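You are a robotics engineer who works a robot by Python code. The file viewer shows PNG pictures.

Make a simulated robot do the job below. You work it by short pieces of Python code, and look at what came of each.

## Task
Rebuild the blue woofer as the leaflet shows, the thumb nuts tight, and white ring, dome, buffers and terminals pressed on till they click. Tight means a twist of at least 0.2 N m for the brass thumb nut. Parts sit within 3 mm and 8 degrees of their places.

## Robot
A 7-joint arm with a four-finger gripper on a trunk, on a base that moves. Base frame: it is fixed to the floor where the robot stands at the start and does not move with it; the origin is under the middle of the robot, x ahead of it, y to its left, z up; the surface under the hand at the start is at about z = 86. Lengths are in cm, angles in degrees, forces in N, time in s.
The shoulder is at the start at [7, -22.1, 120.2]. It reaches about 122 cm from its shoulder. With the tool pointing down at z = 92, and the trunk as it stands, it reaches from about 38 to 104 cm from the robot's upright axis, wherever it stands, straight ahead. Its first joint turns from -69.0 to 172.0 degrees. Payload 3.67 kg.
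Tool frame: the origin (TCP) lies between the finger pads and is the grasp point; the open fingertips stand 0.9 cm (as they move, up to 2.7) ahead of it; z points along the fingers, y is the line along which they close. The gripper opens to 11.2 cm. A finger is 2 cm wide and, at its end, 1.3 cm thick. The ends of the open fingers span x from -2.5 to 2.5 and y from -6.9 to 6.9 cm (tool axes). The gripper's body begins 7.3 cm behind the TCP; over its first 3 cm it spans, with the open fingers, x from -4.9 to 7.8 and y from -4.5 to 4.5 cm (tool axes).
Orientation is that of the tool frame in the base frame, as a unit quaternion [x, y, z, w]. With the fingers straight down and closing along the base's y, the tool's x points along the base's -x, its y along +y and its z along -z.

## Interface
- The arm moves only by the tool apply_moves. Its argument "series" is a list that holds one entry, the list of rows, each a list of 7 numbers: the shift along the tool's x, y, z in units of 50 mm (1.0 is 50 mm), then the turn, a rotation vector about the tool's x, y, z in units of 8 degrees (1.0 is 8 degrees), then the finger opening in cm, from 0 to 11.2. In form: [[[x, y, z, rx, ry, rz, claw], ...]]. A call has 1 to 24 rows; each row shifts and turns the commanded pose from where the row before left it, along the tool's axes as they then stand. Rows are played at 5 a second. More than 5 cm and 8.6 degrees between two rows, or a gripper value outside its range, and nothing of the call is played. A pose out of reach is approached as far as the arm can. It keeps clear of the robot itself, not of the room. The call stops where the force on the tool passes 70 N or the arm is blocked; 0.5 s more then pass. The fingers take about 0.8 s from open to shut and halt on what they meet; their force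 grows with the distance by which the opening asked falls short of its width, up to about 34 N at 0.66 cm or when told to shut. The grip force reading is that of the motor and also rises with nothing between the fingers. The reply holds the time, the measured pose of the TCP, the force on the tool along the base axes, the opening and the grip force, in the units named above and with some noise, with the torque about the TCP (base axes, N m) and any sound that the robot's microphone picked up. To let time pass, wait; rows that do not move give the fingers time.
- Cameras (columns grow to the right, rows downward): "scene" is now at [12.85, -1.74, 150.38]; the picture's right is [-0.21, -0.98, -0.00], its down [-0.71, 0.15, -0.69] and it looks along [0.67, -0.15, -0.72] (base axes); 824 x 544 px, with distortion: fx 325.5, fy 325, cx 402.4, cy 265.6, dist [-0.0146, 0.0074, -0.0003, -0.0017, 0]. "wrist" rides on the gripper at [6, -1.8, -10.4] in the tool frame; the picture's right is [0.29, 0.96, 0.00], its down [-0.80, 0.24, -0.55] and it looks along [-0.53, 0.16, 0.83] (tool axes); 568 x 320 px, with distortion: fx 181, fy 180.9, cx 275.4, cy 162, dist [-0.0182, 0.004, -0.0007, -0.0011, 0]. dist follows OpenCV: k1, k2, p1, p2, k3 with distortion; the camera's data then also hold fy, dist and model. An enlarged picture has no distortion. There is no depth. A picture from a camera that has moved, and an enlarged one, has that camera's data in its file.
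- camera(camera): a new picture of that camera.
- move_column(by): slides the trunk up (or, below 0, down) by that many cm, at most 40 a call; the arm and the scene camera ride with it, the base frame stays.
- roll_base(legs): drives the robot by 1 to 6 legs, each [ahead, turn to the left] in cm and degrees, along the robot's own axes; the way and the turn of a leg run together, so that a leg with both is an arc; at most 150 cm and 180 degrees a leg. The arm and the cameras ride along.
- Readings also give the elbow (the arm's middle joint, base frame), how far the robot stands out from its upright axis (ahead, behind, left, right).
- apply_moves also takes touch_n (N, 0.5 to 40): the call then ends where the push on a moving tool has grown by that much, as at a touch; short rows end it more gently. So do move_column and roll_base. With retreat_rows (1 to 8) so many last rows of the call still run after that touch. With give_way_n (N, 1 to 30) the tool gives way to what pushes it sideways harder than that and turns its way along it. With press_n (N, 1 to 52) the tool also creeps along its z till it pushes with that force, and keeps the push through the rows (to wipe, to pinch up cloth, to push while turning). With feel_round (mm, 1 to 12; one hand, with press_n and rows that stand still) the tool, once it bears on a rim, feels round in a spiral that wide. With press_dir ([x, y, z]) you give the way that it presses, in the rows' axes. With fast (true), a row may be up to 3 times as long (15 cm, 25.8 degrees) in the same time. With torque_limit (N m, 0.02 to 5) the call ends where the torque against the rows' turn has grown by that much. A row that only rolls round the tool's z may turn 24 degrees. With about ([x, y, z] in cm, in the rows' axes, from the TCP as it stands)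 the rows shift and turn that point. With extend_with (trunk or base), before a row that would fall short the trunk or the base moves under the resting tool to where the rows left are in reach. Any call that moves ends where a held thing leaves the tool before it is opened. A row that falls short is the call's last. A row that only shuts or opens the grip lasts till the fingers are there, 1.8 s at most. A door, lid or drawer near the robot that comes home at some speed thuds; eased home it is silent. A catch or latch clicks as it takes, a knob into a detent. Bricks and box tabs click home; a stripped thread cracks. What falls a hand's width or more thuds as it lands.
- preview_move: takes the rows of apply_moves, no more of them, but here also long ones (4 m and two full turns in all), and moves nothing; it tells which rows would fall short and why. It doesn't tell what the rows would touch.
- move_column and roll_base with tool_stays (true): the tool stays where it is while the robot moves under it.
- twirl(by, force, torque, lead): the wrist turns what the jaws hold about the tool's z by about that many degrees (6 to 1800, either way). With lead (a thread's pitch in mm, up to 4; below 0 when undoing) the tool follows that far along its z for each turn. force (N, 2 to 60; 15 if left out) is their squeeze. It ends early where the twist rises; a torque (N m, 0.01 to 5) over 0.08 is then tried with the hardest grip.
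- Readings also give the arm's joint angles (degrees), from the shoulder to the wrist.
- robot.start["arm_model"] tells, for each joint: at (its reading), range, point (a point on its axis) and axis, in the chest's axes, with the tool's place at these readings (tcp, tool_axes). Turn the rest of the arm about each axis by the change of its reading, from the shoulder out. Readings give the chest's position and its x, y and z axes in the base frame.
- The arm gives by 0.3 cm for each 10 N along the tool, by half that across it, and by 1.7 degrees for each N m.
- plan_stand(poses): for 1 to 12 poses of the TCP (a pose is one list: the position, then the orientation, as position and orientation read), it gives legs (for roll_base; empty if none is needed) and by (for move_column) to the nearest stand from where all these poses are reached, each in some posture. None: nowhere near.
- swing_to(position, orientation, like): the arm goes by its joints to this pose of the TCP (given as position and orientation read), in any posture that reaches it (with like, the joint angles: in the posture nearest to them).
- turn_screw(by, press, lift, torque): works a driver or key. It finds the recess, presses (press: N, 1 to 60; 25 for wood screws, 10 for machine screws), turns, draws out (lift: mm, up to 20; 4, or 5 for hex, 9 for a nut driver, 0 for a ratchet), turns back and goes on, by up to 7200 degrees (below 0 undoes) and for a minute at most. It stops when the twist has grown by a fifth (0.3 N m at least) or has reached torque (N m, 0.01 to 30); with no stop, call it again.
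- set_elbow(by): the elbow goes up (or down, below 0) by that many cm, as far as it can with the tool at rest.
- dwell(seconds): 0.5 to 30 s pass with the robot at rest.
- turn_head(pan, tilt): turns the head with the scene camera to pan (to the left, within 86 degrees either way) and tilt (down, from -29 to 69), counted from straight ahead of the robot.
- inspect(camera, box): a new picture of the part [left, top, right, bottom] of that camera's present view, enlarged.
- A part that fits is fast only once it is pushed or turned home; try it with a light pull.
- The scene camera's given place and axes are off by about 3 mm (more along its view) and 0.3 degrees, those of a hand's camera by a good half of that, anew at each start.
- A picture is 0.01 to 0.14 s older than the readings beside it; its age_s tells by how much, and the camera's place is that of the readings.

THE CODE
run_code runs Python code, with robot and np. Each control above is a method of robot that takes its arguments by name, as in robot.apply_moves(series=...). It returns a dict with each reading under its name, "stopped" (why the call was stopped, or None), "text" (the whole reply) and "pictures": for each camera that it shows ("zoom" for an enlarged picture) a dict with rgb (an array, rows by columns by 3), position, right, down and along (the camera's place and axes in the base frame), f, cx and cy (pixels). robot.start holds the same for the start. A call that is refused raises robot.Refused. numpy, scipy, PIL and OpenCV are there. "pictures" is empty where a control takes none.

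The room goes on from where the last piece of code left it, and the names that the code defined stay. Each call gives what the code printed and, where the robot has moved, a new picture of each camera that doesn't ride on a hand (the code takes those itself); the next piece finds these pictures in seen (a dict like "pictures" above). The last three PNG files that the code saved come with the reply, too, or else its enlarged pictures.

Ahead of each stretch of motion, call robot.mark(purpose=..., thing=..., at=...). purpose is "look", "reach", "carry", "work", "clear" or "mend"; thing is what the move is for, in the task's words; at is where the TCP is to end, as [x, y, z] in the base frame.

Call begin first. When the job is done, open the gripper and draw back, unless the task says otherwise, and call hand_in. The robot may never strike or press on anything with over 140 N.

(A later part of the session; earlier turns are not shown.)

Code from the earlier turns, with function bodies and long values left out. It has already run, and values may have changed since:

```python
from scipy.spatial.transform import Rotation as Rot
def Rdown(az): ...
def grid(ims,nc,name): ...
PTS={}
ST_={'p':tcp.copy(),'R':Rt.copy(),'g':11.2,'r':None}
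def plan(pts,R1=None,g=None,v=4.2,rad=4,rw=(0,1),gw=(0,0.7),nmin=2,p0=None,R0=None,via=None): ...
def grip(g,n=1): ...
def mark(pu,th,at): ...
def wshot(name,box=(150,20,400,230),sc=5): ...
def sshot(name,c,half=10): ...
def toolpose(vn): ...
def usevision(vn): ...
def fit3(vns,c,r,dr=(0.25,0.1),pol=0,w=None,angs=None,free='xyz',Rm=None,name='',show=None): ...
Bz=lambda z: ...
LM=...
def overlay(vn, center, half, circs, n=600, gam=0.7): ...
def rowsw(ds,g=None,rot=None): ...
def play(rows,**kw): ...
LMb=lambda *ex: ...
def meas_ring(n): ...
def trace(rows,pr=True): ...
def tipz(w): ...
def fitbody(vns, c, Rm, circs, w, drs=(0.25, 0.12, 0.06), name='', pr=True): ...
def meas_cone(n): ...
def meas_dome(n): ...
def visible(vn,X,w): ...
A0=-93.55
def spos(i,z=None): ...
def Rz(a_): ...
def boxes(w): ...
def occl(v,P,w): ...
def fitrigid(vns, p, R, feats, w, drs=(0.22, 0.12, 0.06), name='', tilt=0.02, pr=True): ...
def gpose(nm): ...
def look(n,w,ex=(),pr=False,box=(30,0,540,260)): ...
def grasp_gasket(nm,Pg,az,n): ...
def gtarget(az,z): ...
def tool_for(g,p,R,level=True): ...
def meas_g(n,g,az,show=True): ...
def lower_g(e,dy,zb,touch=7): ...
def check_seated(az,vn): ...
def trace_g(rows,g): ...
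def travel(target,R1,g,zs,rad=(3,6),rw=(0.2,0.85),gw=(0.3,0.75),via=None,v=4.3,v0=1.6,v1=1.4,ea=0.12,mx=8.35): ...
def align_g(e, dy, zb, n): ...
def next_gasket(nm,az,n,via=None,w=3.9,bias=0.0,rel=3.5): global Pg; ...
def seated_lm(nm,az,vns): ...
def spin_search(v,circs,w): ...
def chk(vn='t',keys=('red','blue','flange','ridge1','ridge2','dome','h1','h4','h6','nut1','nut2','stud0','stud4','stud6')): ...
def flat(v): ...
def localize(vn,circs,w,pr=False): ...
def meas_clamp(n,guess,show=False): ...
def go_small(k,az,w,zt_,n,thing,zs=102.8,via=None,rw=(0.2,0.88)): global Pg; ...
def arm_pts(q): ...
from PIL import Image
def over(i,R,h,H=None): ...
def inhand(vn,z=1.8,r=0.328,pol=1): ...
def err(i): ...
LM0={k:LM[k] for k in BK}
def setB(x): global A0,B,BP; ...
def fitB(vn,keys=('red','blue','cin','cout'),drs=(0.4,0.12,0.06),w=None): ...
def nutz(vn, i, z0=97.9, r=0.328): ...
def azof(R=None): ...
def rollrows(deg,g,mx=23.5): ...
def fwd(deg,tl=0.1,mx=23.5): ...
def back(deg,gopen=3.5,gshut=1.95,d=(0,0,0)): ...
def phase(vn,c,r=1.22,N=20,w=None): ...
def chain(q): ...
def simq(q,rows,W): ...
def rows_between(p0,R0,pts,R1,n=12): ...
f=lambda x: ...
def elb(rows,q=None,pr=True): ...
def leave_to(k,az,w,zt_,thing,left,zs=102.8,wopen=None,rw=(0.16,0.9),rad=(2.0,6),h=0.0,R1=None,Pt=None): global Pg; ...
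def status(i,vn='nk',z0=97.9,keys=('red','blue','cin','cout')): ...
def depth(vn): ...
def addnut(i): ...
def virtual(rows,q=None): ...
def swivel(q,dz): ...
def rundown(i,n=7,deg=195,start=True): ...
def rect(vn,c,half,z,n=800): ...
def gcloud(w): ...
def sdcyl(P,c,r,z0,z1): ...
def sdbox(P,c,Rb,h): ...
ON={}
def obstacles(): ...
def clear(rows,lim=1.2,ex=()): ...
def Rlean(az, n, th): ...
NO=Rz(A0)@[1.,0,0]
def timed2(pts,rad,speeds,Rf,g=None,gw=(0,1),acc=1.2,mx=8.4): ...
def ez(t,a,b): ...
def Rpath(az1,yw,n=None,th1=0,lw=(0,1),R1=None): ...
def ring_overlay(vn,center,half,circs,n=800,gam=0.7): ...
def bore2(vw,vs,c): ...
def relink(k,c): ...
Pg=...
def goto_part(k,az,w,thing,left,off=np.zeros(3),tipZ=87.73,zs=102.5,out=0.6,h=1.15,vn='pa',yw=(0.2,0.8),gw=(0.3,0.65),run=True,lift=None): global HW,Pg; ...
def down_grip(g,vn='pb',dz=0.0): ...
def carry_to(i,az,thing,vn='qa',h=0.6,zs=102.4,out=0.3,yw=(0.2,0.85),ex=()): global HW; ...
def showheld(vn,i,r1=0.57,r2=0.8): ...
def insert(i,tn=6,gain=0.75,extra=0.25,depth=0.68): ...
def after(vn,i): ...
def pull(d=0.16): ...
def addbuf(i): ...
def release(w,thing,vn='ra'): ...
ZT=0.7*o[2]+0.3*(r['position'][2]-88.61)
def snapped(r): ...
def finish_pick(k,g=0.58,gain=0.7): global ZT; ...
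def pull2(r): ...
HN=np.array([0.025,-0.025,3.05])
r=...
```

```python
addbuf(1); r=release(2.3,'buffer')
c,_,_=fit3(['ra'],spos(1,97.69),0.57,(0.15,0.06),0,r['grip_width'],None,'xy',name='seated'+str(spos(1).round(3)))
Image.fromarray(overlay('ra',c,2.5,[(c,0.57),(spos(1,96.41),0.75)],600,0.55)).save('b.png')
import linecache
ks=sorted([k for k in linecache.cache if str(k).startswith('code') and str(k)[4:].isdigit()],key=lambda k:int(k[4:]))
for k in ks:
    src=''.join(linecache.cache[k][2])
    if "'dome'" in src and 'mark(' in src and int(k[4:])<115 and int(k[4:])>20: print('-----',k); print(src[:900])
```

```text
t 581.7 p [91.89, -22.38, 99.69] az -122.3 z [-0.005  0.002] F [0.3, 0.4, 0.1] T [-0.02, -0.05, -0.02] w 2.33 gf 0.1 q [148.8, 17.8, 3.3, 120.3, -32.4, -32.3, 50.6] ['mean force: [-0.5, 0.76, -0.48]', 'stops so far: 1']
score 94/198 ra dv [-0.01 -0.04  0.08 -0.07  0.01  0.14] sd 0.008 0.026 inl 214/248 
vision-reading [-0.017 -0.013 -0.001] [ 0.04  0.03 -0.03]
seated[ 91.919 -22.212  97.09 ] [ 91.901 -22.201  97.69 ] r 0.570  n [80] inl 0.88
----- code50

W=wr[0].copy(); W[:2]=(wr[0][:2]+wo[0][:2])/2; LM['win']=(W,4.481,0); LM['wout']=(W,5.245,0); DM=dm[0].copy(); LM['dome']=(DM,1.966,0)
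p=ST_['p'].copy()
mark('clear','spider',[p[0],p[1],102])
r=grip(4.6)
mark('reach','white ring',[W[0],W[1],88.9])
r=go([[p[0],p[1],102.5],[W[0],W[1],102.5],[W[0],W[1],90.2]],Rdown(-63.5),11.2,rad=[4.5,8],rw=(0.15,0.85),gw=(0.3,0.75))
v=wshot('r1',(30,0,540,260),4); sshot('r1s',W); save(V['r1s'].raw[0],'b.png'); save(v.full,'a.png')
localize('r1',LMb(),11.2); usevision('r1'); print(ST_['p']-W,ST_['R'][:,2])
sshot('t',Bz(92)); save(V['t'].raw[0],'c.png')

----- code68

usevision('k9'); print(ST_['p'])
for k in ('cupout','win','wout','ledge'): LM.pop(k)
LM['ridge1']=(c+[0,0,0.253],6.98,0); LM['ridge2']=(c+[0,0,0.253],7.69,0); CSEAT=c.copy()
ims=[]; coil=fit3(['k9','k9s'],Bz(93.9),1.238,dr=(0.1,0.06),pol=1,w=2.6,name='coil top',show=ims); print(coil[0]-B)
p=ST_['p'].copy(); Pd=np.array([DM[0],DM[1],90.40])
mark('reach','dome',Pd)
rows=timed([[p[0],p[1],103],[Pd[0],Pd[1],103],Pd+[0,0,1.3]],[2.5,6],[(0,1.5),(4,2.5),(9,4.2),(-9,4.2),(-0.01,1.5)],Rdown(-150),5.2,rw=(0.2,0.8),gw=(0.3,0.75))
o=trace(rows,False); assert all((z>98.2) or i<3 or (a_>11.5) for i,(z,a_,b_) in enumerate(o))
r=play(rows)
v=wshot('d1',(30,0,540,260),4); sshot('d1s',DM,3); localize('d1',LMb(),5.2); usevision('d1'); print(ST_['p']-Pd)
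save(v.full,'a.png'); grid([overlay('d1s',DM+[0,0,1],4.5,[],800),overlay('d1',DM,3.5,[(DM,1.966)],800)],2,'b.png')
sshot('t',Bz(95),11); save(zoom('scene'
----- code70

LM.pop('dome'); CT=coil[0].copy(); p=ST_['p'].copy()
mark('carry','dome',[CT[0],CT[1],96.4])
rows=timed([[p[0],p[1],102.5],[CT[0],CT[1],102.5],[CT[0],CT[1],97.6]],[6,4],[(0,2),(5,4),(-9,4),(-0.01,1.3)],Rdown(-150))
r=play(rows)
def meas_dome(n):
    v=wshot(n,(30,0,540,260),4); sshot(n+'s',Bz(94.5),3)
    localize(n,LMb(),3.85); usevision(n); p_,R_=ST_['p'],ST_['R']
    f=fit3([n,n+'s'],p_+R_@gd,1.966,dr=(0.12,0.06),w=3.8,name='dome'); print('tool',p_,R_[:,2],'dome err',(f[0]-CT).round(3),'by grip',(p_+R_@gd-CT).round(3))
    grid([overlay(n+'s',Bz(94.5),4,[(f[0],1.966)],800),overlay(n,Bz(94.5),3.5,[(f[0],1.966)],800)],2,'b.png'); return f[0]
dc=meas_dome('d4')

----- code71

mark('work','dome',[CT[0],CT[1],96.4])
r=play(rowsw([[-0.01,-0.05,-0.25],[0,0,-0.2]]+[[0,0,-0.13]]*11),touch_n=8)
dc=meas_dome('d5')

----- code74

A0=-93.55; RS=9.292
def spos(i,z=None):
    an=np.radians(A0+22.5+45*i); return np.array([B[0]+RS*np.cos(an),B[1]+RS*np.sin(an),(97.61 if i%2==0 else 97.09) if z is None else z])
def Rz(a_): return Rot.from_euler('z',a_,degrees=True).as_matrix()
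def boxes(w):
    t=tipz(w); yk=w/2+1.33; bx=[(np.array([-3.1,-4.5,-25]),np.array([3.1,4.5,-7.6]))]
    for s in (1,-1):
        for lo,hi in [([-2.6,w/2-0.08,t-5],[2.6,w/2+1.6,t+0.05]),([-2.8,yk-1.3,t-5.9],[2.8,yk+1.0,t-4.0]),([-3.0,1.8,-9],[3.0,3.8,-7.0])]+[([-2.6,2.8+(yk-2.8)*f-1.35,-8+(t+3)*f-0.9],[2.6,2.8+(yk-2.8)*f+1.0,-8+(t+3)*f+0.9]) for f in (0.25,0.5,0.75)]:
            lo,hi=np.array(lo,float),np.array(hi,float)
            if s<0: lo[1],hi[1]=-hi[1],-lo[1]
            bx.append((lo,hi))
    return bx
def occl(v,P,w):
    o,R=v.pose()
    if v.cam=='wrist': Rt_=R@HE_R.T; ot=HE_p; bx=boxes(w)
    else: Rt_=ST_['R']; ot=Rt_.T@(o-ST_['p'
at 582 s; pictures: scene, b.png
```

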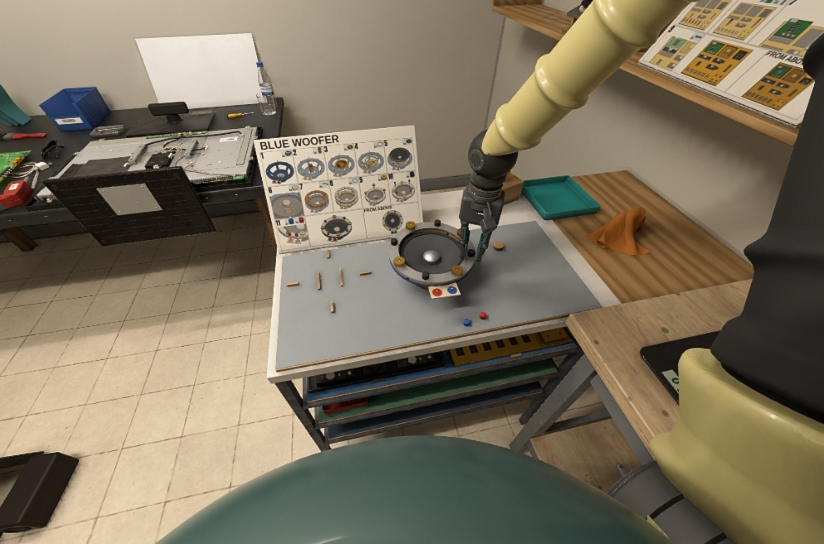

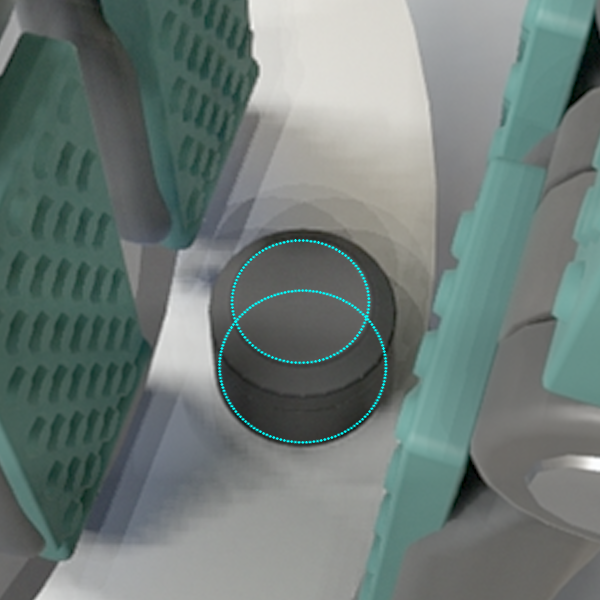

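```python
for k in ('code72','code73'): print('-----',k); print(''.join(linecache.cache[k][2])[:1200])
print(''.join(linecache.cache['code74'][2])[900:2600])
sshot('sk',Bz(96),14); fitB('sk',keys=('red','blue','cin','cout','n0','n6'),drs=(0.15,0.08,0.05))
s=sshot('sp',[86,-32,91],6)
for k in ('tblue','tred'):
    c,_,_=fit3(['sp'],LM[k][0],LM[k][1],(0.12,0.05),0,None,None,'xy',name=k+str(LM[k][0].round(3)))
ims=[overlay('sp',PTS[k]+[0,0,0.4],1.4,[(PTS[k],1.097),(PTS[k],0.3),(PTS[k]+[0,0,0.77],0.15)],500) for k in ('red','blue')]
ims+=[overlay('sp',LM[k][0]-[0,0,0.6],1.4,[(LM[k][0],0.475),(LM[k][0]-[0,0,0.22],0.7),(LM[k][0]-[0,0,1.3],0.66)],500) for k in ('tred','tblue')]
grid(ims,2,'g.png'); print(PTS['red'],PTS['blue'],A0)
```

```text
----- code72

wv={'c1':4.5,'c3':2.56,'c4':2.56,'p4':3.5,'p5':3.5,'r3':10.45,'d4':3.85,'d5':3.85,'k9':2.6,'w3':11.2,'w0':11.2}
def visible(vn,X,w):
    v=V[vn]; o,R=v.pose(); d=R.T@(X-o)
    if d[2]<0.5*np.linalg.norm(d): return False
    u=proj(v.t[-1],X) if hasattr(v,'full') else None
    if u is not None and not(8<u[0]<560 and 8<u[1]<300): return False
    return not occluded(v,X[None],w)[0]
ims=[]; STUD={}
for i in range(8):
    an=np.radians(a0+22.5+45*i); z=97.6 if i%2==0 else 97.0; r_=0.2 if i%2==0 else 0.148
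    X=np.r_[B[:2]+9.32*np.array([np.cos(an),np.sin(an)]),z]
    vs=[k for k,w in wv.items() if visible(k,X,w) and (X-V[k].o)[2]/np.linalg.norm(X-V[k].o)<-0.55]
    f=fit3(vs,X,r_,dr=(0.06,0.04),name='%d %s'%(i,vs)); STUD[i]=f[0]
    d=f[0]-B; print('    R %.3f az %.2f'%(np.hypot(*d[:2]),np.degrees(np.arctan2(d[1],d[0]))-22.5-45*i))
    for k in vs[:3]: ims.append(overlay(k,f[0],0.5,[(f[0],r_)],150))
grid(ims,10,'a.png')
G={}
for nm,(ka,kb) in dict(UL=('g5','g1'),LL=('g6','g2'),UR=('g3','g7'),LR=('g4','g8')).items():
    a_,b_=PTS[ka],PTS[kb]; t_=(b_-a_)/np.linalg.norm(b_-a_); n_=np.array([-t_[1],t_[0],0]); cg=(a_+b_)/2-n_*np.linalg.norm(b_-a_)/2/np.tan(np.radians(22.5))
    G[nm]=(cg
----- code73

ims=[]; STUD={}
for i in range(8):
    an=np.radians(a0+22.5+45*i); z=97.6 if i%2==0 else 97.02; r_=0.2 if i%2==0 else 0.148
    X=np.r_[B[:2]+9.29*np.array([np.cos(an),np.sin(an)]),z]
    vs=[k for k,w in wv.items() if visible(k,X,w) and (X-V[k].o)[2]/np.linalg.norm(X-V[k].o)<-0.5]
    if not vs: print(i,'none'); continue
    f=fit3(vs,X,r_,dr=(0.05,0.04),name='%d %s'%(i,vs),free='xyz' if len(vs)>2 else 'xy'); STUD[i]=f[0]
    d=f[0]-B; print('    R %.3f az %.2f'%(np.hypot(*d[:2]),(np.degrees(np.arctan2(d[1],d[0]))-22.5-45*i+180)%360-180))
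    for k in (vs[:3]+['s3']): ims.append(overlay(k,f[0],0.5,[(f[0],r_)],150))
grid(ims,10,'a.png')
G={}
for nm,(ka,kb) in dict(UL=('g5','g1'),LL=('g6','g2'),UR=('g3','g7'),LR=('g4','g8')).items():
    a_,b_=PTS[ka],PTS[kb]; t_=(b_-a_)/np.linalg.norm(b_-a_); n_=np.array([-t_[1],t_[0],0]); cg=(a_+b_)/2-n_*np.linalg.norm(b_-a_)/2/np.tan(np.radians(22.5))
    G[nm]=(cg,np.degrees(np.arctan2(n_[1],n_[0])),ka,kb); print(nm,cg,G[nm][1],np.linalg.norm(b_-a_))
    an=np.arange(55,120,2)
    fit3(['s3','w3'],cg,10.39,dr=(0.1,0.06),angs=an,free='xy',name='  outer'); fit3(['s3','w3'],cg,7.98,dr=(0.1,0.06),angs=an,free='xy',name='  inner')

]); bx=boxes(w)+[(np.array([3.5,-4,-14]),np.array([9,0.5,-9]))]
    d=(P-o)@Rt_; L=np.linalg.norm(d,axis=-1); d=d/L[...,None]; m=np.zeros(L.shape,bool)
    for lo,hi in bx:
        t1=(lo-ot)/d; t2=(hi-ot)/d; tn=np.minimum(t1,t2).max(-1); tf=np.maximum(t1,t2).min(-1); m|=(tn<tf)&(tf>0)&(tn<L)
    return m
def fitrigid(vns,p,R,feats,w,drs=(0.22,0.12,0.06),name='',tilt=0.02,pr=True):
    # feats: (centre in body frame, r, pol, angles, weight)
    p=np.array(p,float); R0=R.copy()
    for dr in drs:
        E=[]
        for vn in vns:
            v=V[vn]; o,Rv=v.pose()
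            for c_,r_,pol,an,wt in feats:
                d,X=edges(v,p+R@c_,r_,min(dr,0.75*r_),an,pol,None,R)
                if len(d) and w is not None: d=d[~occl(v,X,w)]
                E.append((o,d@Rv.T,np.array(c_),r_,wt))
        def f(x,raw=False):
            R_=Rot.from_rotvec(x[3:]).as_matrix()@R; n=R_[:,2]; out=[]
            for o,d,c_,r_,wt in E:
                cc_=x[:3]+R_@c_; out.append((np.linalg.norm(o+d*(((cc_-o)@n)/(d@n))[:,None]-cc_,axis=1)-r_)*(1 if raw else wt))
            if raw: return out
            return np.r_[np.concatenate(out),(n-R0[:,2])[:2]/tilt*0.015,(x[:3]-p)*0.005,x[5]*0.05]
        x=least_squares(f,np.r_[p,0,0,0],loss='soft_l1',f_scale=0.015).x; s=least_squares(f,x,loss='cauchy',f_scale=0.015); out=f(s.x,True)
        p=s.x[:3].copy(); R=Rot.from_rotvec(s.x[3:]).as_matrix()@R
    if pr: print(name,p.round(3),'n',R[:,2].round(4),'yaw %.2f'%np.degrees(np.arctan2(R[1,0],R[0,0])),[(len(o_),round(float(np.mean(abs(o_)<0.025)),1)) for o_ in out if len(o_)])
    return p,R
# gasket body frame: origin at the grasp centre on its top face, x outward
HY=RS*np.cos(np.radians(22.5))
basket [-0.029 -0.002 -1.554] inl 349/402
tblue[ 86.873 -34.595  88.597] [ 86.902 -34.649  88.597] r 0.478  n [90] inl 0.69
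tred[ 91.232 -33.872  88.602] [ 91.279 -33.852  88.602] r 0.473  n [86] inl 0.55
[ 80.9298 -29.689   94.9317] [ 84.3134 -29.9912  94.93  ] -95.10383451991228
at 582 s; pictures: g.png
```

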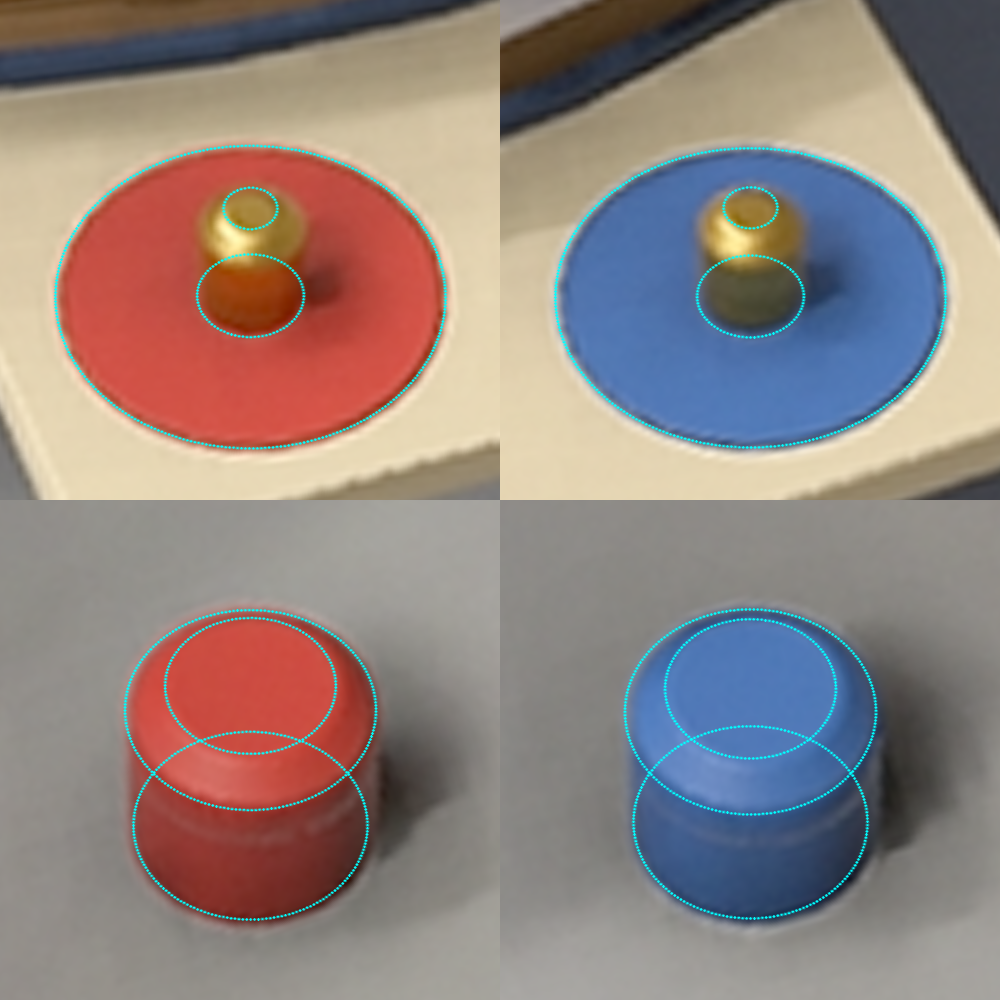

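```python
XC=-1.65; sav=dict(ST_)
for k,az in (('red',-103),('blue',-94)):
    ST_.update(sav); R1=Rdown(az); ST_['R']=R1; ST_['p']=PTS[k]-R1@[XC,0,2.95]+[0,0,3]; ST_['g']=2.0; ST_['r']=dict(sav['r'],grip_width=2.0); HW=0
    if k=='blue': ON['red']=1
    print(k,end=' '); clear(plan([ST_['p']-[0,0,3]],v=1)); ON.pop('red',None)
ST_.update(sav)
R1=Rdown(-103); off=-(R1@[XC,0,0])
r=goto_part('tred',-103,2.3,'red terminal','buffer',off=off,out=0.0,h=1.2,zs=102.3)
Image.fromarray(overlay('pa',LM['tred'][0],5,[LM['tred'][:2],LM['tblue'][:2]],800,0.6)).save('a.png')
```

```text
red rows 4 clearances {'ring': (0.88, 3), 'red': (0.71, 3), 'blue': (0.77, 3), 'plate': (0.42, 3)}
blue rows 4 clearances {'ring': (0.75, 3), 'red': (0.4, 2), 'blue': (0.71, 3), 'plate': (0.42, 3)}
rows 10 clearances {'ring': (0.88, 0), 'post1': (0.41, 0), 'tred': (0.56, 9), 'tblue': (1.17, 9)}
elbow max x [100. -56. 164.] end [ 95. -47. 160.] q [146.  13.  -4. 137. -47. -12.  46.] J2 min 13
J4 max 138
t 584.2 p [91.0, -35.33, 91.77] az -102.9 z [ 0.001 -0.002] F [0.2, 0.0, -0.5] T [-0.01, 0.0, 0.01] w 2.33 gf 0.1 q [146.3, 12.6, -3.5, 136.9, -45.7, -12.0, 44.8] ['stops so far: 1']
[95.24, -47.31, 160.17]
score 4/16 pa dv [-0.04 -0.03 -0.12  0.   -0.01 -0.  ] sd 0.145 0.100 inl 17/18 
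vision-reading [0.01  0.061 0.264] [-0.13  0.05  0.14]
off [0.051 0.107 1.551]
at 584 s; pictures: scene, a.png
```

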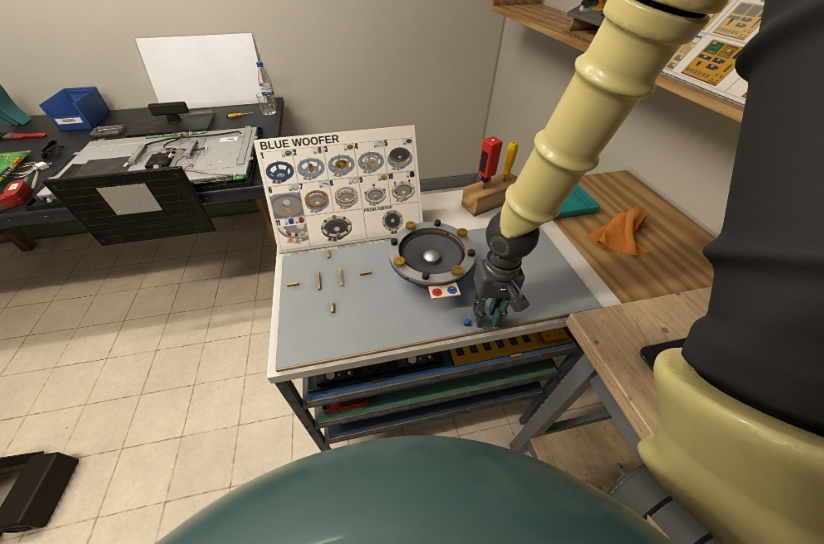

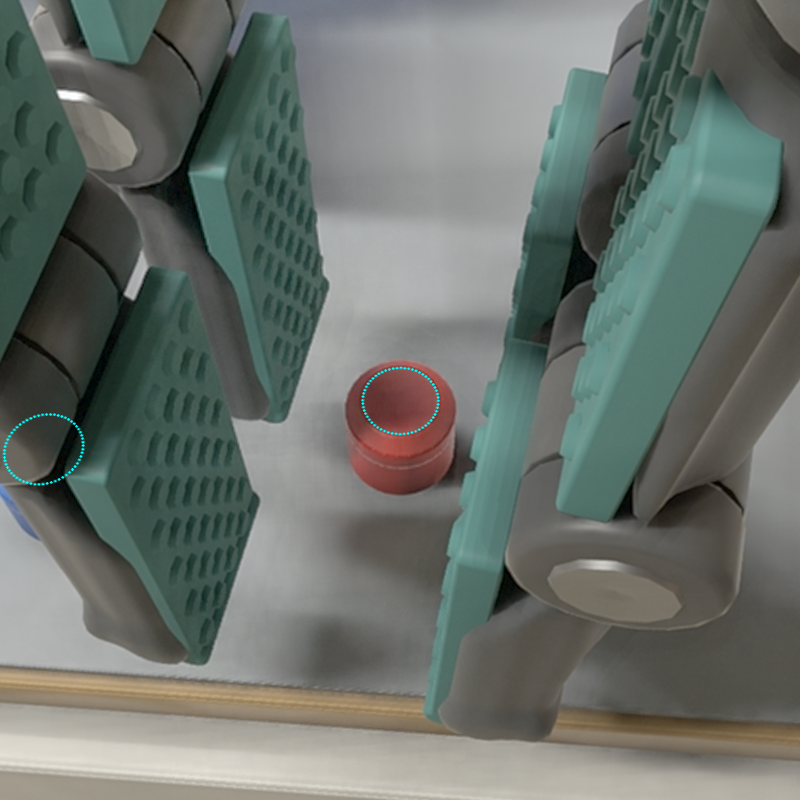

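```python
def cap_pick(k,dz):
    global ZT,HN
    d=Pg-ST_['p']; d[:2]*=0.5; d[2]=dz
    r=play(rowsw([[d[0],d[1],d[2]*0.45],[0,0,d[2]*0.37],[0,0,d[2]*0.18]]))
    look('pb',r['grip_width']); t=ST_['R'].T@(LM[k][0]-ST_['p']); print('cap top in tool',t.round(3),'reading z',r['position'][2]-88.6)
    Image.fromarray(overlay('pb',LM[k][0],2.5,[LM[k][:2],(LM[k][0]-[0,0,0.22],0.7),(LM[k][0]-[0,0,1.3],0.68)],600,0.6)).save('b.png')
    assert abs(t[1])<0.3 and -1.95<t[0]<-1.35
    r=grip(0.8); LM.pop(k); HN=np.array([t[0],0,t[2]+1.3])
    wshot('pc',(200,40,350,200),5); p_,R_=toolpose('pc'); c=p_+R_@(HN-[0,0,1.3])
    Image.fromarray(overlay('pc',c,2.2,[(c,0.475),(c-[0,0,0.22],0.7),(c-[0,0,1.3],0.68)],600,0.6)).save('a.png'); return r
r=cap_pick('tred',-1.46)
```

```text
t 585.1 p [91.06, -35.41, 90.35] az -102.9 z [ 0.001 -0.002] F [0.1, -0.1, -0.6] T [-0.02, 0.0, 0.03] w 2.33 gf 0.0 q [144.3, 11.4, -4.1, 136.7, -45.8, -9.6, 45.1] ['stops so far: 1']
score 9/24 pb dv [-0.02  0.03 -0.02 -0.01 -0.    0.  ] sd 0.073 0.100 inl 22/22 
vision-reading [ 0.042 -0.021 -0.013] [ 0.06 -0.02  0.02]
cap top in tool [-1.589  0.105  1.748] reading z 1.75
t 586.0 p [91.0, -35.37, 90.33] az -102.9 z [ 0.001 -0.002] F [0.0, 0.0, 0.7] T [0.02, 0.02, -0.01] w 1.39 gf 22.4 q [144.2, 11.4, -4.0, 136.6, -45.8, -9.6, 45.1] ['mean force: [-0.07, 0.05, 0.0]', 'stops so far: 1']
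at 586 s; pictures: scene, b.png, a.png
```

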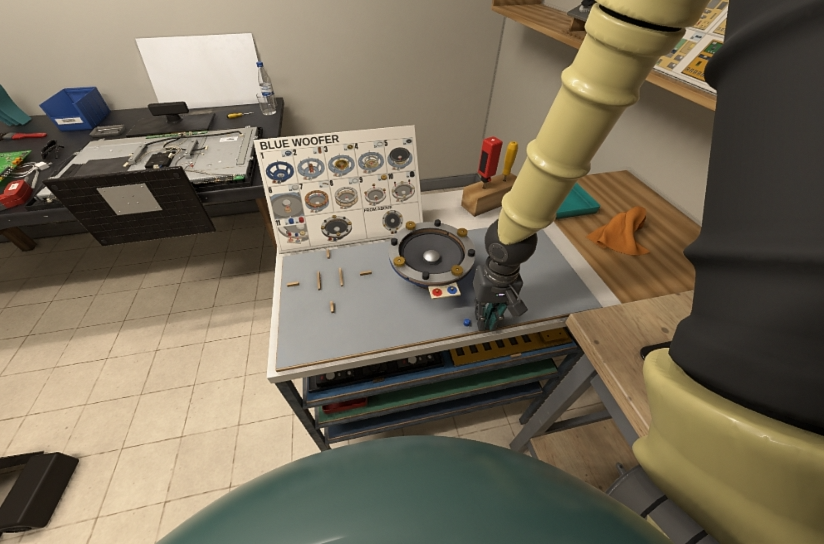

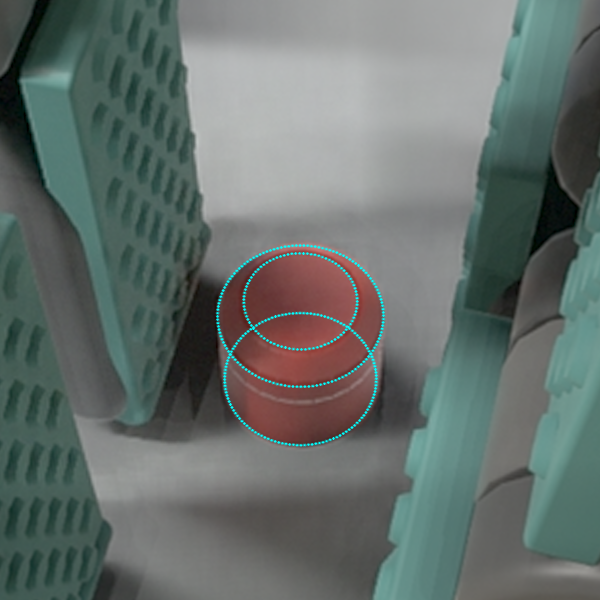

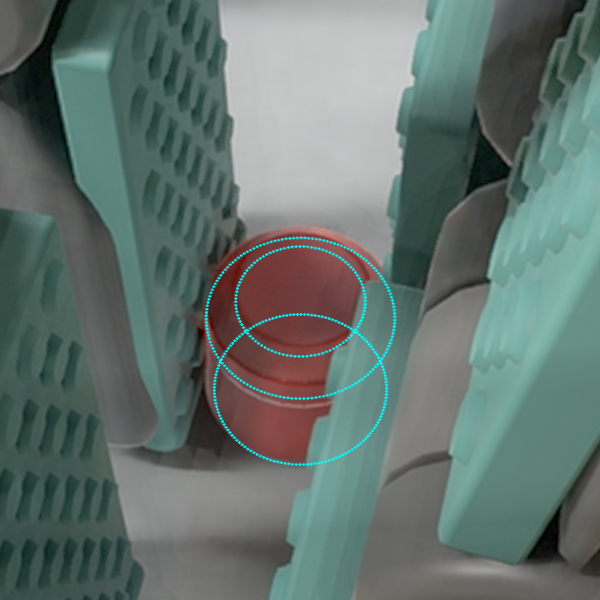

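```python
HN=np.array([-1.64,0.01,3.04])
def ptop(k): return PTS[k]+[0,0,0.77]
def errc(k): return ST_['p']+ST_['R']@HN-ptop(k)
def showcap(vn,k):
    c=ST_['p']+ST_['R']@(HN-[0,0,1.3])
    cs=[(c,0.475),(c-[0,0,1.3],0.68),(PTS[k],1.097,(255,255,0)),(PTS[k],0.3,(255,255,0))]
    grid([overlay(vn,c-[0,0,0.8],2.2,cs,600,0.6),overlay('sk',c-[0,0,1],2.2,cs,600,0.6)],2,'a.png')
def carry_cap(k,az,thing,h=0.7,zs=101.2):
    global HW
    HW=ST_['r']['grip_width']; R1=Rdown(az); Pt=ptop(k)+[0,0,h]-R1@HN; p=ST_['p']
    rows=timed2([np.r_[p[:2],zs],np.r_[(Pt+0.3*NO)[:2],zs],Pt],[3.0,1.5],[(0,1.5),(5,3.8),(-6,3.4),(-0.01,1.0)],Rpath(az,(0.3,0.85),None,0,(0.2,0.6)))
    b=clear(rows); Q,E=elb(rows); print('J4 max %.0f'%Q[:,3].max())
    # the cap itself against plate, posts and ring
    pp,R=p.copy(),ST_['R'].copy(); O=obstacles(); m=9
    for q in rows:
        for f in (0.25,0.5,0.75,1): 
            c=pp+R@(np.array(q[:3])*5*f+HN); an=np.linspace(0,6.28,16); P=np.concatenate([c+np.c_[0.7*np.cos(an),0.7*np.sin(an),0*an+z] for z in (0,0.6,1.2)]); m=min(m,min(O[n](P).min() for n in O if n not in('tray',)))
        pp=pp+R@np.array(q[:3])*5; R=R@Rot.from_rotvec(np.radians(np.array(q[3:6])*8)).as_matrix()
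    print('cap clearance %.2f'%m); assert m>0.5 and E[:,0].max()<116 and Q[:,3].max()<143.5 and min([x[0] for x in b.values()]+[1])>0.3
    mark('carry',thing,Pt-[0,0,h+0.77]); r=play(rows)
    sshot('sk',Bz(96),14); look('qa',r['grip_width'],ex=(k,),pr=True); print('err',errc(k).round(3)); showcap('qa',k); return r
r=carry_cap('red',-105,'red terminal')
```

```text
rows 10 clearances {'tray': (0.74, 0), 'ring': (0.98, 9)}
elbow max x [ 99. -55. 164.] end [ 92. -51. 164.] q [152.  10.  11. 133. -35. -25.  50.] J2 min 10
J4 max 137
cap clearance 0.76
t 588.5 p [80.31, -31.21, 99.41] az -105.0 z [0.002 0.001] F [-0.7, 0.3, -0.5] T [-0.01, -0.01, 0.05] w 1.39 gf 23.3 q [152.0, 10.0, 11.4, 133.3, -36.1, -24.5, 50.8] ['stops so far: 1']
score 10/25 qa dv [ 0.03  0.09 -0.02 -0.02  0.01  0.04] sd 0.043 0.102 inl 18/21 [(0.48, 20, 0.004, 0.8)]
vision-reading [-0.083  0.103 -0.113] [ 0.07 -0.02  0.08]
err [-0.145  0.128  0.581]
at 588 s; pictures: scene, a.png
```

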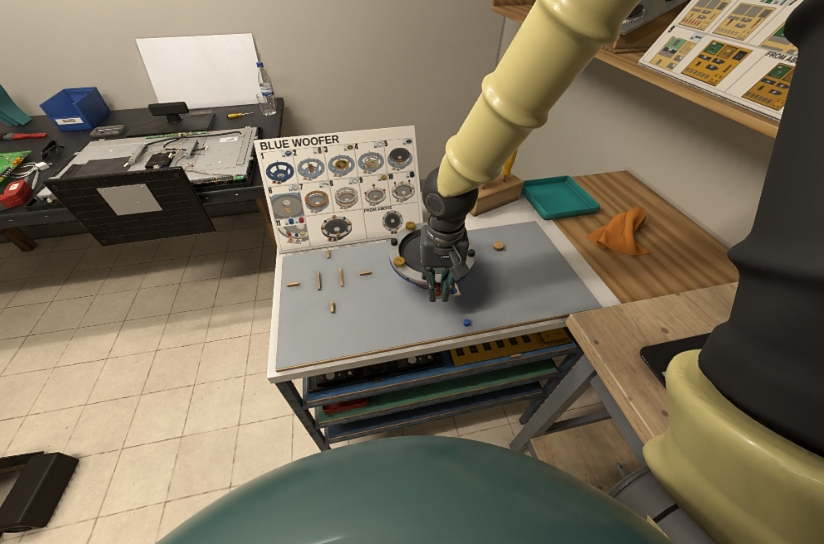

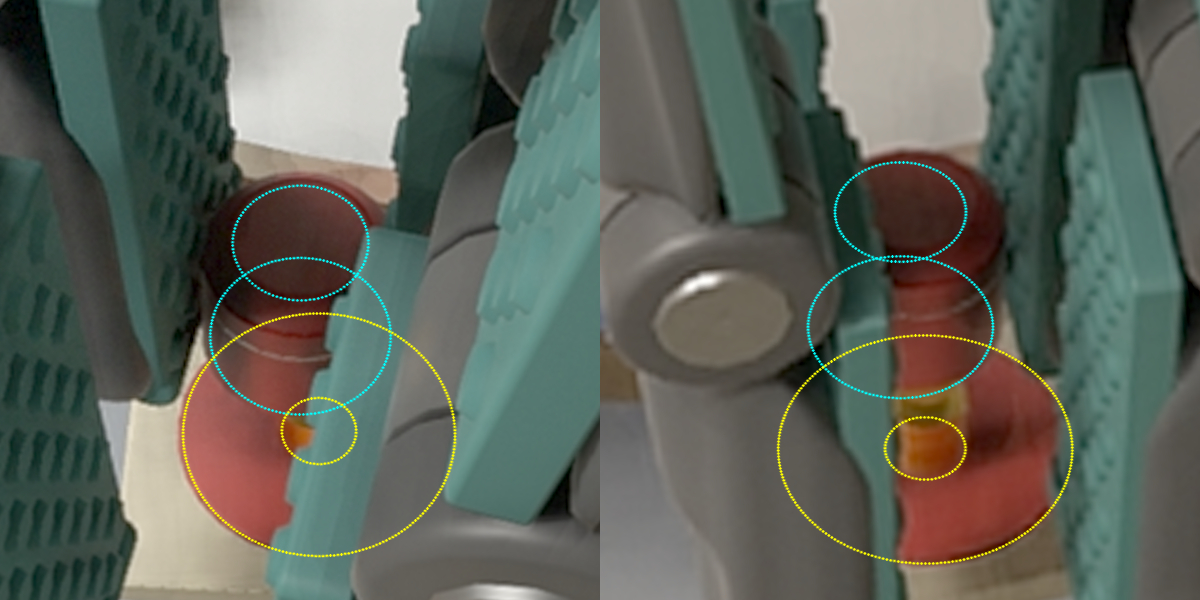

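```python
def lookcap(vn,k):
    sshot('sk',Bz(96),14); w=ST_['r']['grip_width']; a0=azof()
    wshot(vn,(30,0,540,260),4); c=LM[k][0]
    localize(vn,LMb(k)+[(c,1.097,0,a0+np.arange(-125,20,4))],w,pr=True); usevision(vn); print('err',errc(k).round(3)); showcap(vn,k)
lookcap('qa','red'); e=0.5*errc('red')+0.5*np.array([-0.09,0.12,0.6])
d=np.array([-0.7*e[0],-0.65*e[1],-0.33]); play(rowsw([d*0.55,d*0.45])); lookcap('qb','red')
```

```text
score 17/38 qa dv [-0.02  0.07  0.02 -0.04  0.02  0.15] sd 0.033 0.098 inl 28/34 [(0.48, 22, 0.004, 0.8), (1.1, 10, 0.001, 0.8)]
vision-reading [ 0.046  0.013 -0.041] [ 0.02  0.07 -0.09]
err [-0.099  0.142  0.539]
t 589.2 p [80.57, -31.53, 98.86] az -105.0 z [0.002 0.001] F [0.3, 0.1, 0.2] T [0.0, 0.0, 0.02] w 1.39 gf 22.8 q [151.8, 9.8, 11.0, 133.6, -36.3, -23.9, 50.8] ['stops so far: 1']
score 15/33 qb dv [ 0.04 -0.06  0.05  0.03  0.03  0.14] sd 0.035 0.102 inl 25/28 [(0.48, 20, 0.002, 0.8), (1.1, 6, 0.001, 1.0)]
vision-reading [ 0.057 -0.069  0.015] [0.   0.09 0.03]
err [ 0.046 -0.104  0.197]
at 589 s; pictures: scene, a.png
```

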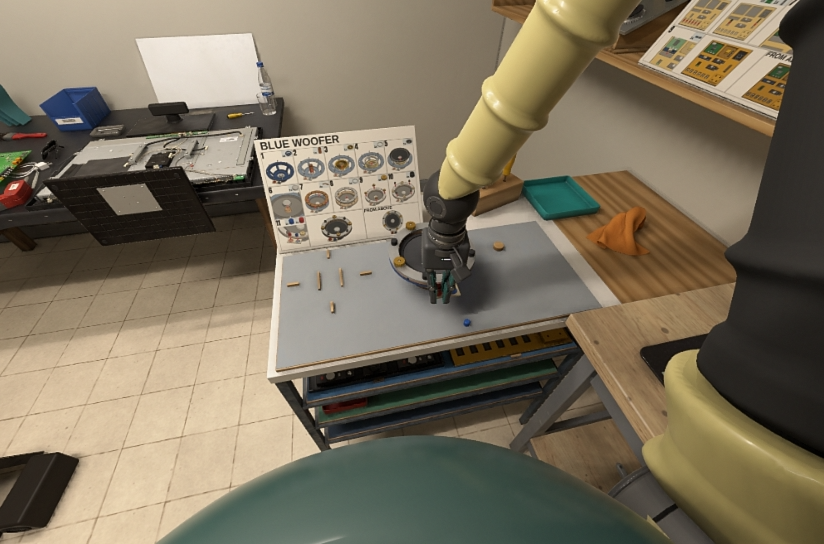

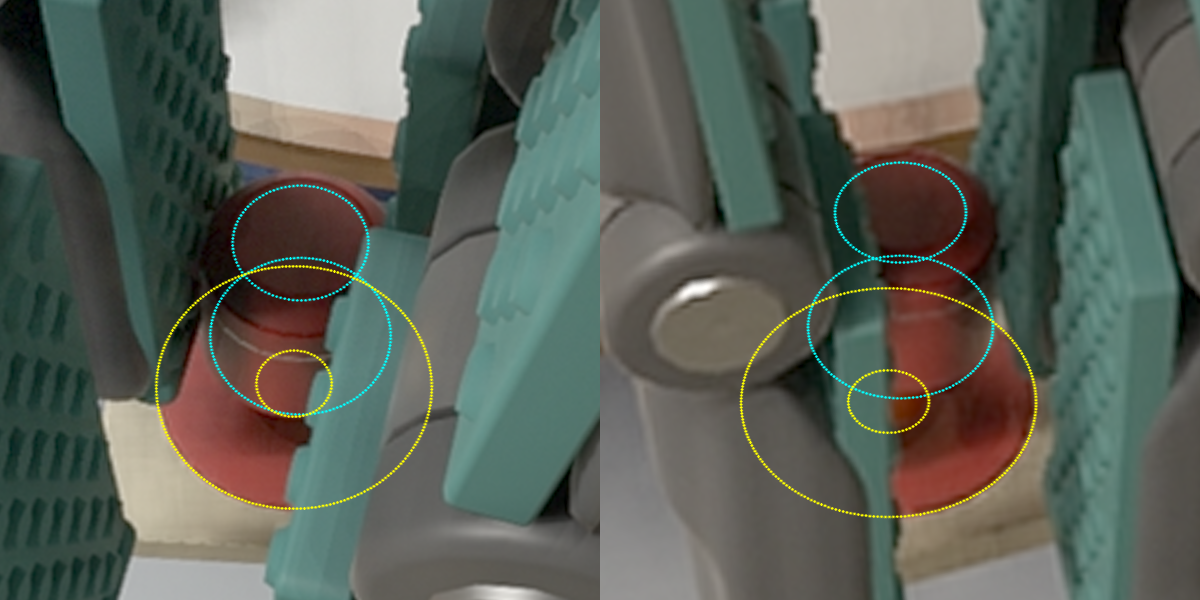

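```python
mark('work','red terminal',ST_['p']-[0,0,0.97])
r=play(rowsw([[-0.03,0.05,-0.15]]+[[0,0,-0.15]]*8),touch_n=7.5)
lookcap('qb','red'); fitB('sk',keys=('cin','cout','n6','n2','n4'),drs=(0.15,0.08,0.05))
```

```text
t 591.6 p [80.55, -31.19, 97.58] az -105.0 z [0.001 0.006] F [1.3, 4.0, -0.5] T [0.13, -0.12, 0.0] w 1.39 gf 23.0 q [150.5, 8.8, 10.5, 133.5, -36.5, -22.0, 51.1] ['heard: snap', 'stops so far: 1', "stopped in row 9: the force on the tool changed by as much as was asked; the commanded pose now lies on the row's line, as far along as the tool got"]
score 14/30 qb dv [-0.04  0.01  0.07  0.03  0.    0.21] sd 0.033 0.097 inl 25/27 [(0.48, 20, 0.003, 0.9), (1.1, 6, 0.004, 0.8)]
vision-reading [-0.024  0.033  0.172] [-0.04  0.   -0.13]
err [ 0.016  0.133 -0.981]
basket [-0.03  -0.003 -1.574] inl 235/297
at 592 s; pictures: scene, a.png
```

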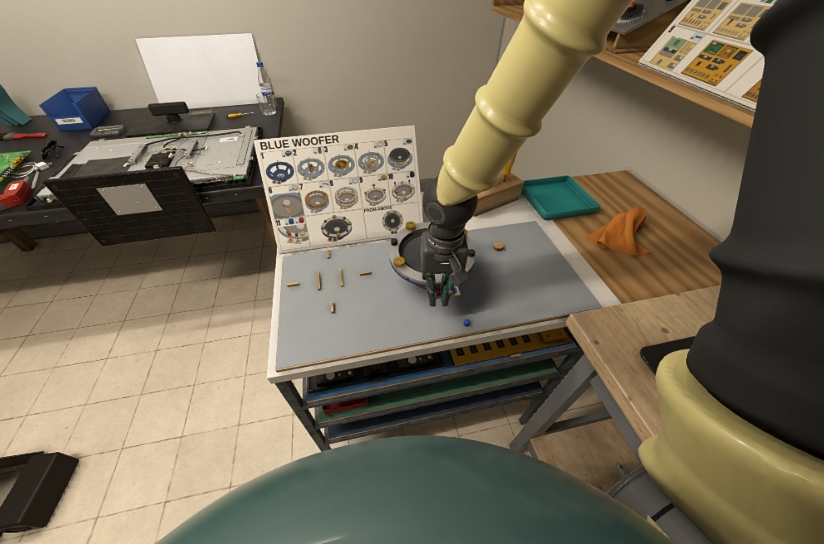

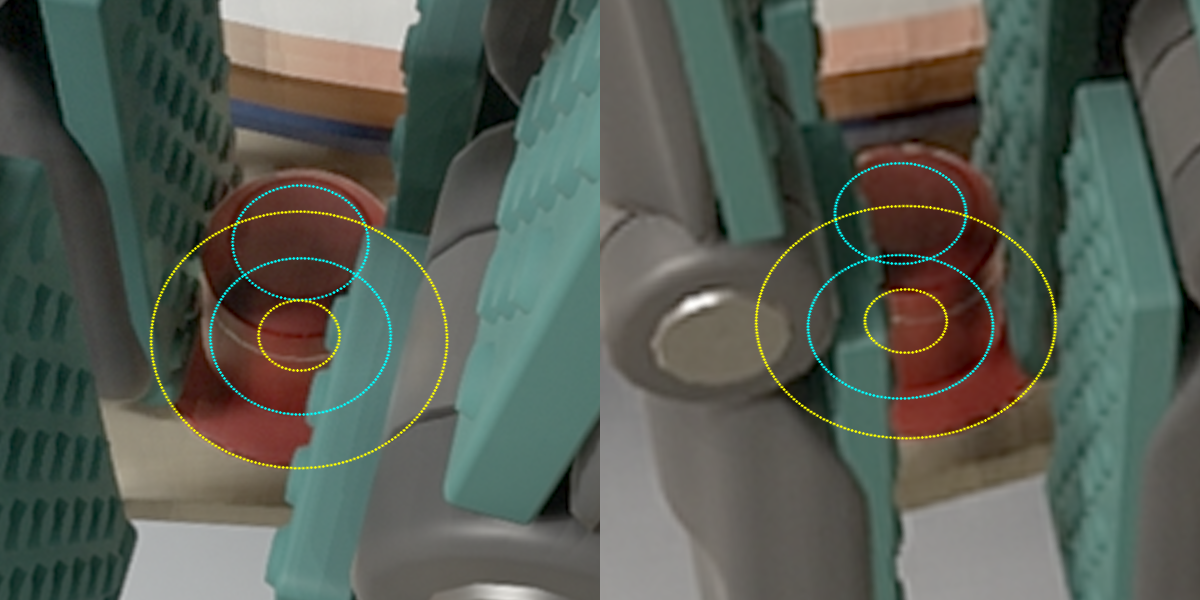

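```python
r=play(rowsw([[0.01,0.04,0.06],[0,0,0.04],[0,0,0],[0,0,0],[0,0,0]]))
if 'pop' not in r['text'] and r['mean force'][2]>-2.0: r=play(rowsw([[0,0,0.06],[0,0,0],[0,0,0],[0,0,0]]))
```

```text
t 592.7 p [80.55, -31.2, 97.59] az -105.0 z [-0.001  0.004] F [1.2, 5.7, -5.0] T [0.09, 0.0, 0.0] w 1.39 gf 21.9 q [150.5, 8.9, 10.6, 133.5, -36.4, -22.1, 51.0] ['mean force: [0.68, 5.47, -4.66]', 'stops so far: 1']
at 593 s; pictures: scene
```

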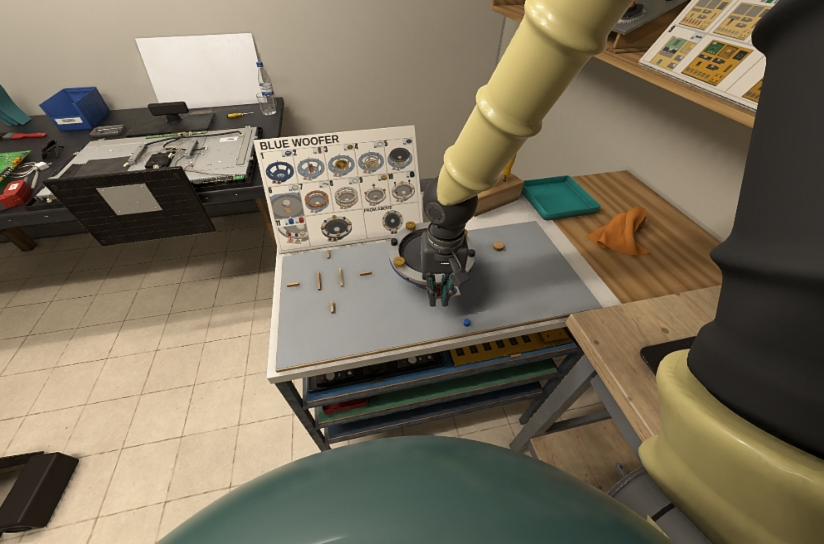

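```python
mark('clear','red terminal',ST_['p']+[0,0,1.7]+2.5*NO); r=grip(2.05); ON['red']=1
lookcap('ra','red'); LM0['cred']=(None,0.475,0); relink('cred',PTS['red']+[0,0,1.29]); LMred=LM.pop('red')
c,_,_=fit3(['ra','sk'],LM['cred'][0],0.475,(0.15,0.06),0,r['grip_width'],None,'xyz',name='red cap'+str(LM['cred'][0].round(3)))
R1=Rdown(-96); Pg=np.r_[LM['tblue'][0][:2],87.73+tipz(2.2)]-R1@[XC,0,0]; p=ST_['p']; HW=0
rows=timed2([p+[0,0,1.0]+0.2*NO,p+3.0*NO+[0.6,0,1.6],np.r_[Pg[:2],97.0],Pg+[0,0,1.2]],[0.9,2.0,2.5],[(0,1.0),(3,2.4),(7,3.2),(-4,2.8),(-0.01,1.1)],Rpath(-96,(0.3,0.8),None,0,(0.3,0.6)),2.2,gw=(0.4,0.6))
b=clear(rows); Q,E=elb(rows); print(Q[:,3].max()); trace(rows)
```

```text
t 594.1 p [80.58, -31.18, 97.56] az -105.1 z [-0.001  0.002] F [-0.2, 0.6, -0.2] T [0.01, 0.02, -0.01] w 2.08 gf 0.1 q [150.3, 9.1, 10.6, 133.4, -36.4, -22.3, 50.9] ['mean force: [-0.23, -0.08, 0.66]', 'stops so far: 1']
score 24/50 ra dv [-0.    0.01  0.13  0.03  0.01  0.09] sd 0.027 0.094 inl 40/42 [(0.48, 20, 0.005, 0.9), (1.1, 20, 0.001, 1.0)]
vision-reading [-0.002 -0.015  0.065] [-0.17  0.11  0.12]
err [ 0.033  0.11  -0.966]
red cap[ 80.925 -29.689  96.222] [ 80.896 -29.762  96.412] r 0.475  n [60, 90] inl 0.66
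rows 8 clearances {'plate': (0.52, 0), 'ring': (0.8, 0), 'red': (0.07, 1), 'blue': (0.69, 0), 'tblue': (0.52, 7)}
elbow max x [ 94. -51. 163.] end [ 91. -46. 161.] q [145.   8.   0. 139. -47.  -9.  45.] J2 min 8
139.3195716956969
[ 80.6 -31.4  98.4] w 2.0 tip z 95.9 r 11.4..16.6
[ 80.7 -32.8  99.1] w 2.0 tip z 96.5 r 12.6..17.9
[ 82.  -34.5  98.9] w 2.0 tip z 96.4 r 14.0..19.6
[ 84.4 -35.4  97.9] w 2.1 tip z 95.4 r 14.6..20.6
[ 86.4 -36.1  96.1] w 2.2 tip z 93.6 r 15.4..21.6
[ 86.7 -36.2  93.8] w 2.2 tip z 91.2 r 15.6..21.7
[ 86.7 -36.2  92.2] w 2.2 tip z 89.6 r 15.6..21.7
[ 86.7 -36.2  91.5] w 2.2 tip z 88.9 r 15.6..21.7
at 594 s; pictures: scene, a.png
```

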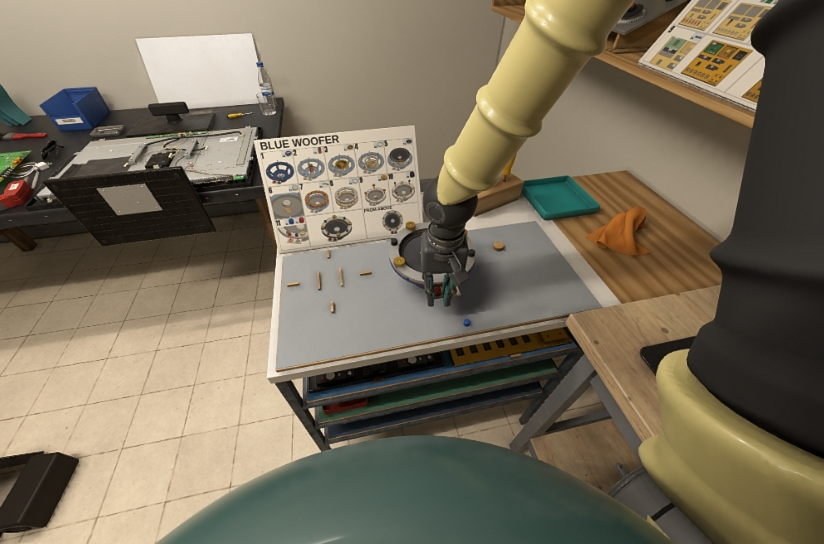

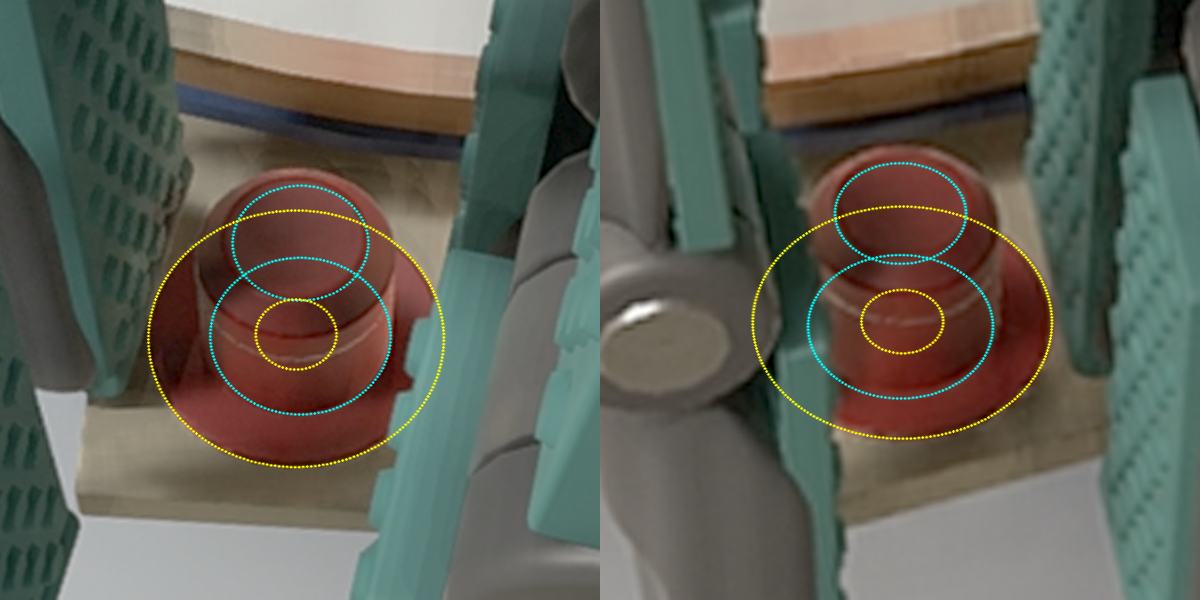

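```python
ux=ST_['R'][:,0]*[1,1,0]
rows=timed2([p+[0,0,1.3]+0.3*ux,p+3.4*ux+[0,0,2.0],np.r_[Pg[:2],97.6],Pg+[0,0,1.2]],[0.9,1.6,2.8],[(0,1.0),(3,2.0),(8,3.2),(-4,2.8),(-0.01,1.1)],Rpath(-96,(0.35,0.8),None,0,(0.3,0.6)),2.2,gw=(0.4,0.6))
b=clear(rows); assert min(x[0] for x in b.values())>0.22
mark('reach','blue terminal',Pg); r=play(rows); look('pa',r['grip_width']); print('off',(ST_['p']-Pg).round(3),'reading',(np.array(r['position'])-Pg).round(2))
assert np.linalg.norm((ST_['p']-Pg)[:2])<0.35
dz=-(0.5*(ST_['p'][2]+r['position'][2])-Pg[2])
r=cap_pick('tblue',dz)
```

```text
rows 9 clearances {'plate': (0.53, 0), 'ring': (0.78, 0), 'red': (0.31, 0), 'blue': (0.71, 0), 'tblue': (0.52, 8)}
t 596.4 p [86.67, -36.41, 91.72] az -95.8 z [ 0.003 -0.003] F [-0.2, -0.1, 0.7] T [0.01, -0.02, 0.02] w 2.08 gf 0.0 q [145.7, 8.2, 0.4, 138.9, -46.9, -9.8, 44.8] ['stops so far: 1']
score 4/13 pa dv [-0.01 -0.03  0.01  0.01 -0.    0.  ] sd 0.099 0.100 inl 7/12 
vision-reading [-0.001 -0.085  0.059] [-0.17 -0.1   0.12]
off [-0.01  -0.137  1.331] reading [-0.03 -0.17  1.44]
t 597.4 p [86.82, -36.25, 90.21] az -95.8 z [ 0.003 -0.003] F [-0.4, -0.2, 0.1] T [0.02, 0.0, 0.0] w 2.08 gf 0.0 q [143.7, 6.8, -0.4, 138.5, -46.9, -7.5, 45.0] ['stops so far: 1']
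score 8/20 pb dv [ 0.06  0.04 -0.03 -0.02  0.02  0.  ] sd 0.088 0.100 inl 18/18 
vision-reading [0.088 0.005 0.08 ] [-0.15 -0.01 -0.02]
cap top in tool [-1.694  0.126  1.692] reading z 1.6099999999999994
t 598.3 p [86.69, -36.34, 90.29] az -95.7 z [0.004 0.004] F [0.4, -0.6, -0.2] T [0.0, 0.01, 0.03] w 1.38 gf 22.8 q [143.8, 6.2, -0.6, 138.7, -46.9, -6.7, 45.2] ['mean force: [-0.44, -0.02, -0.24]', 'stops so far: 1']
at 598 s; pictures: scene, b.png, a.png
```

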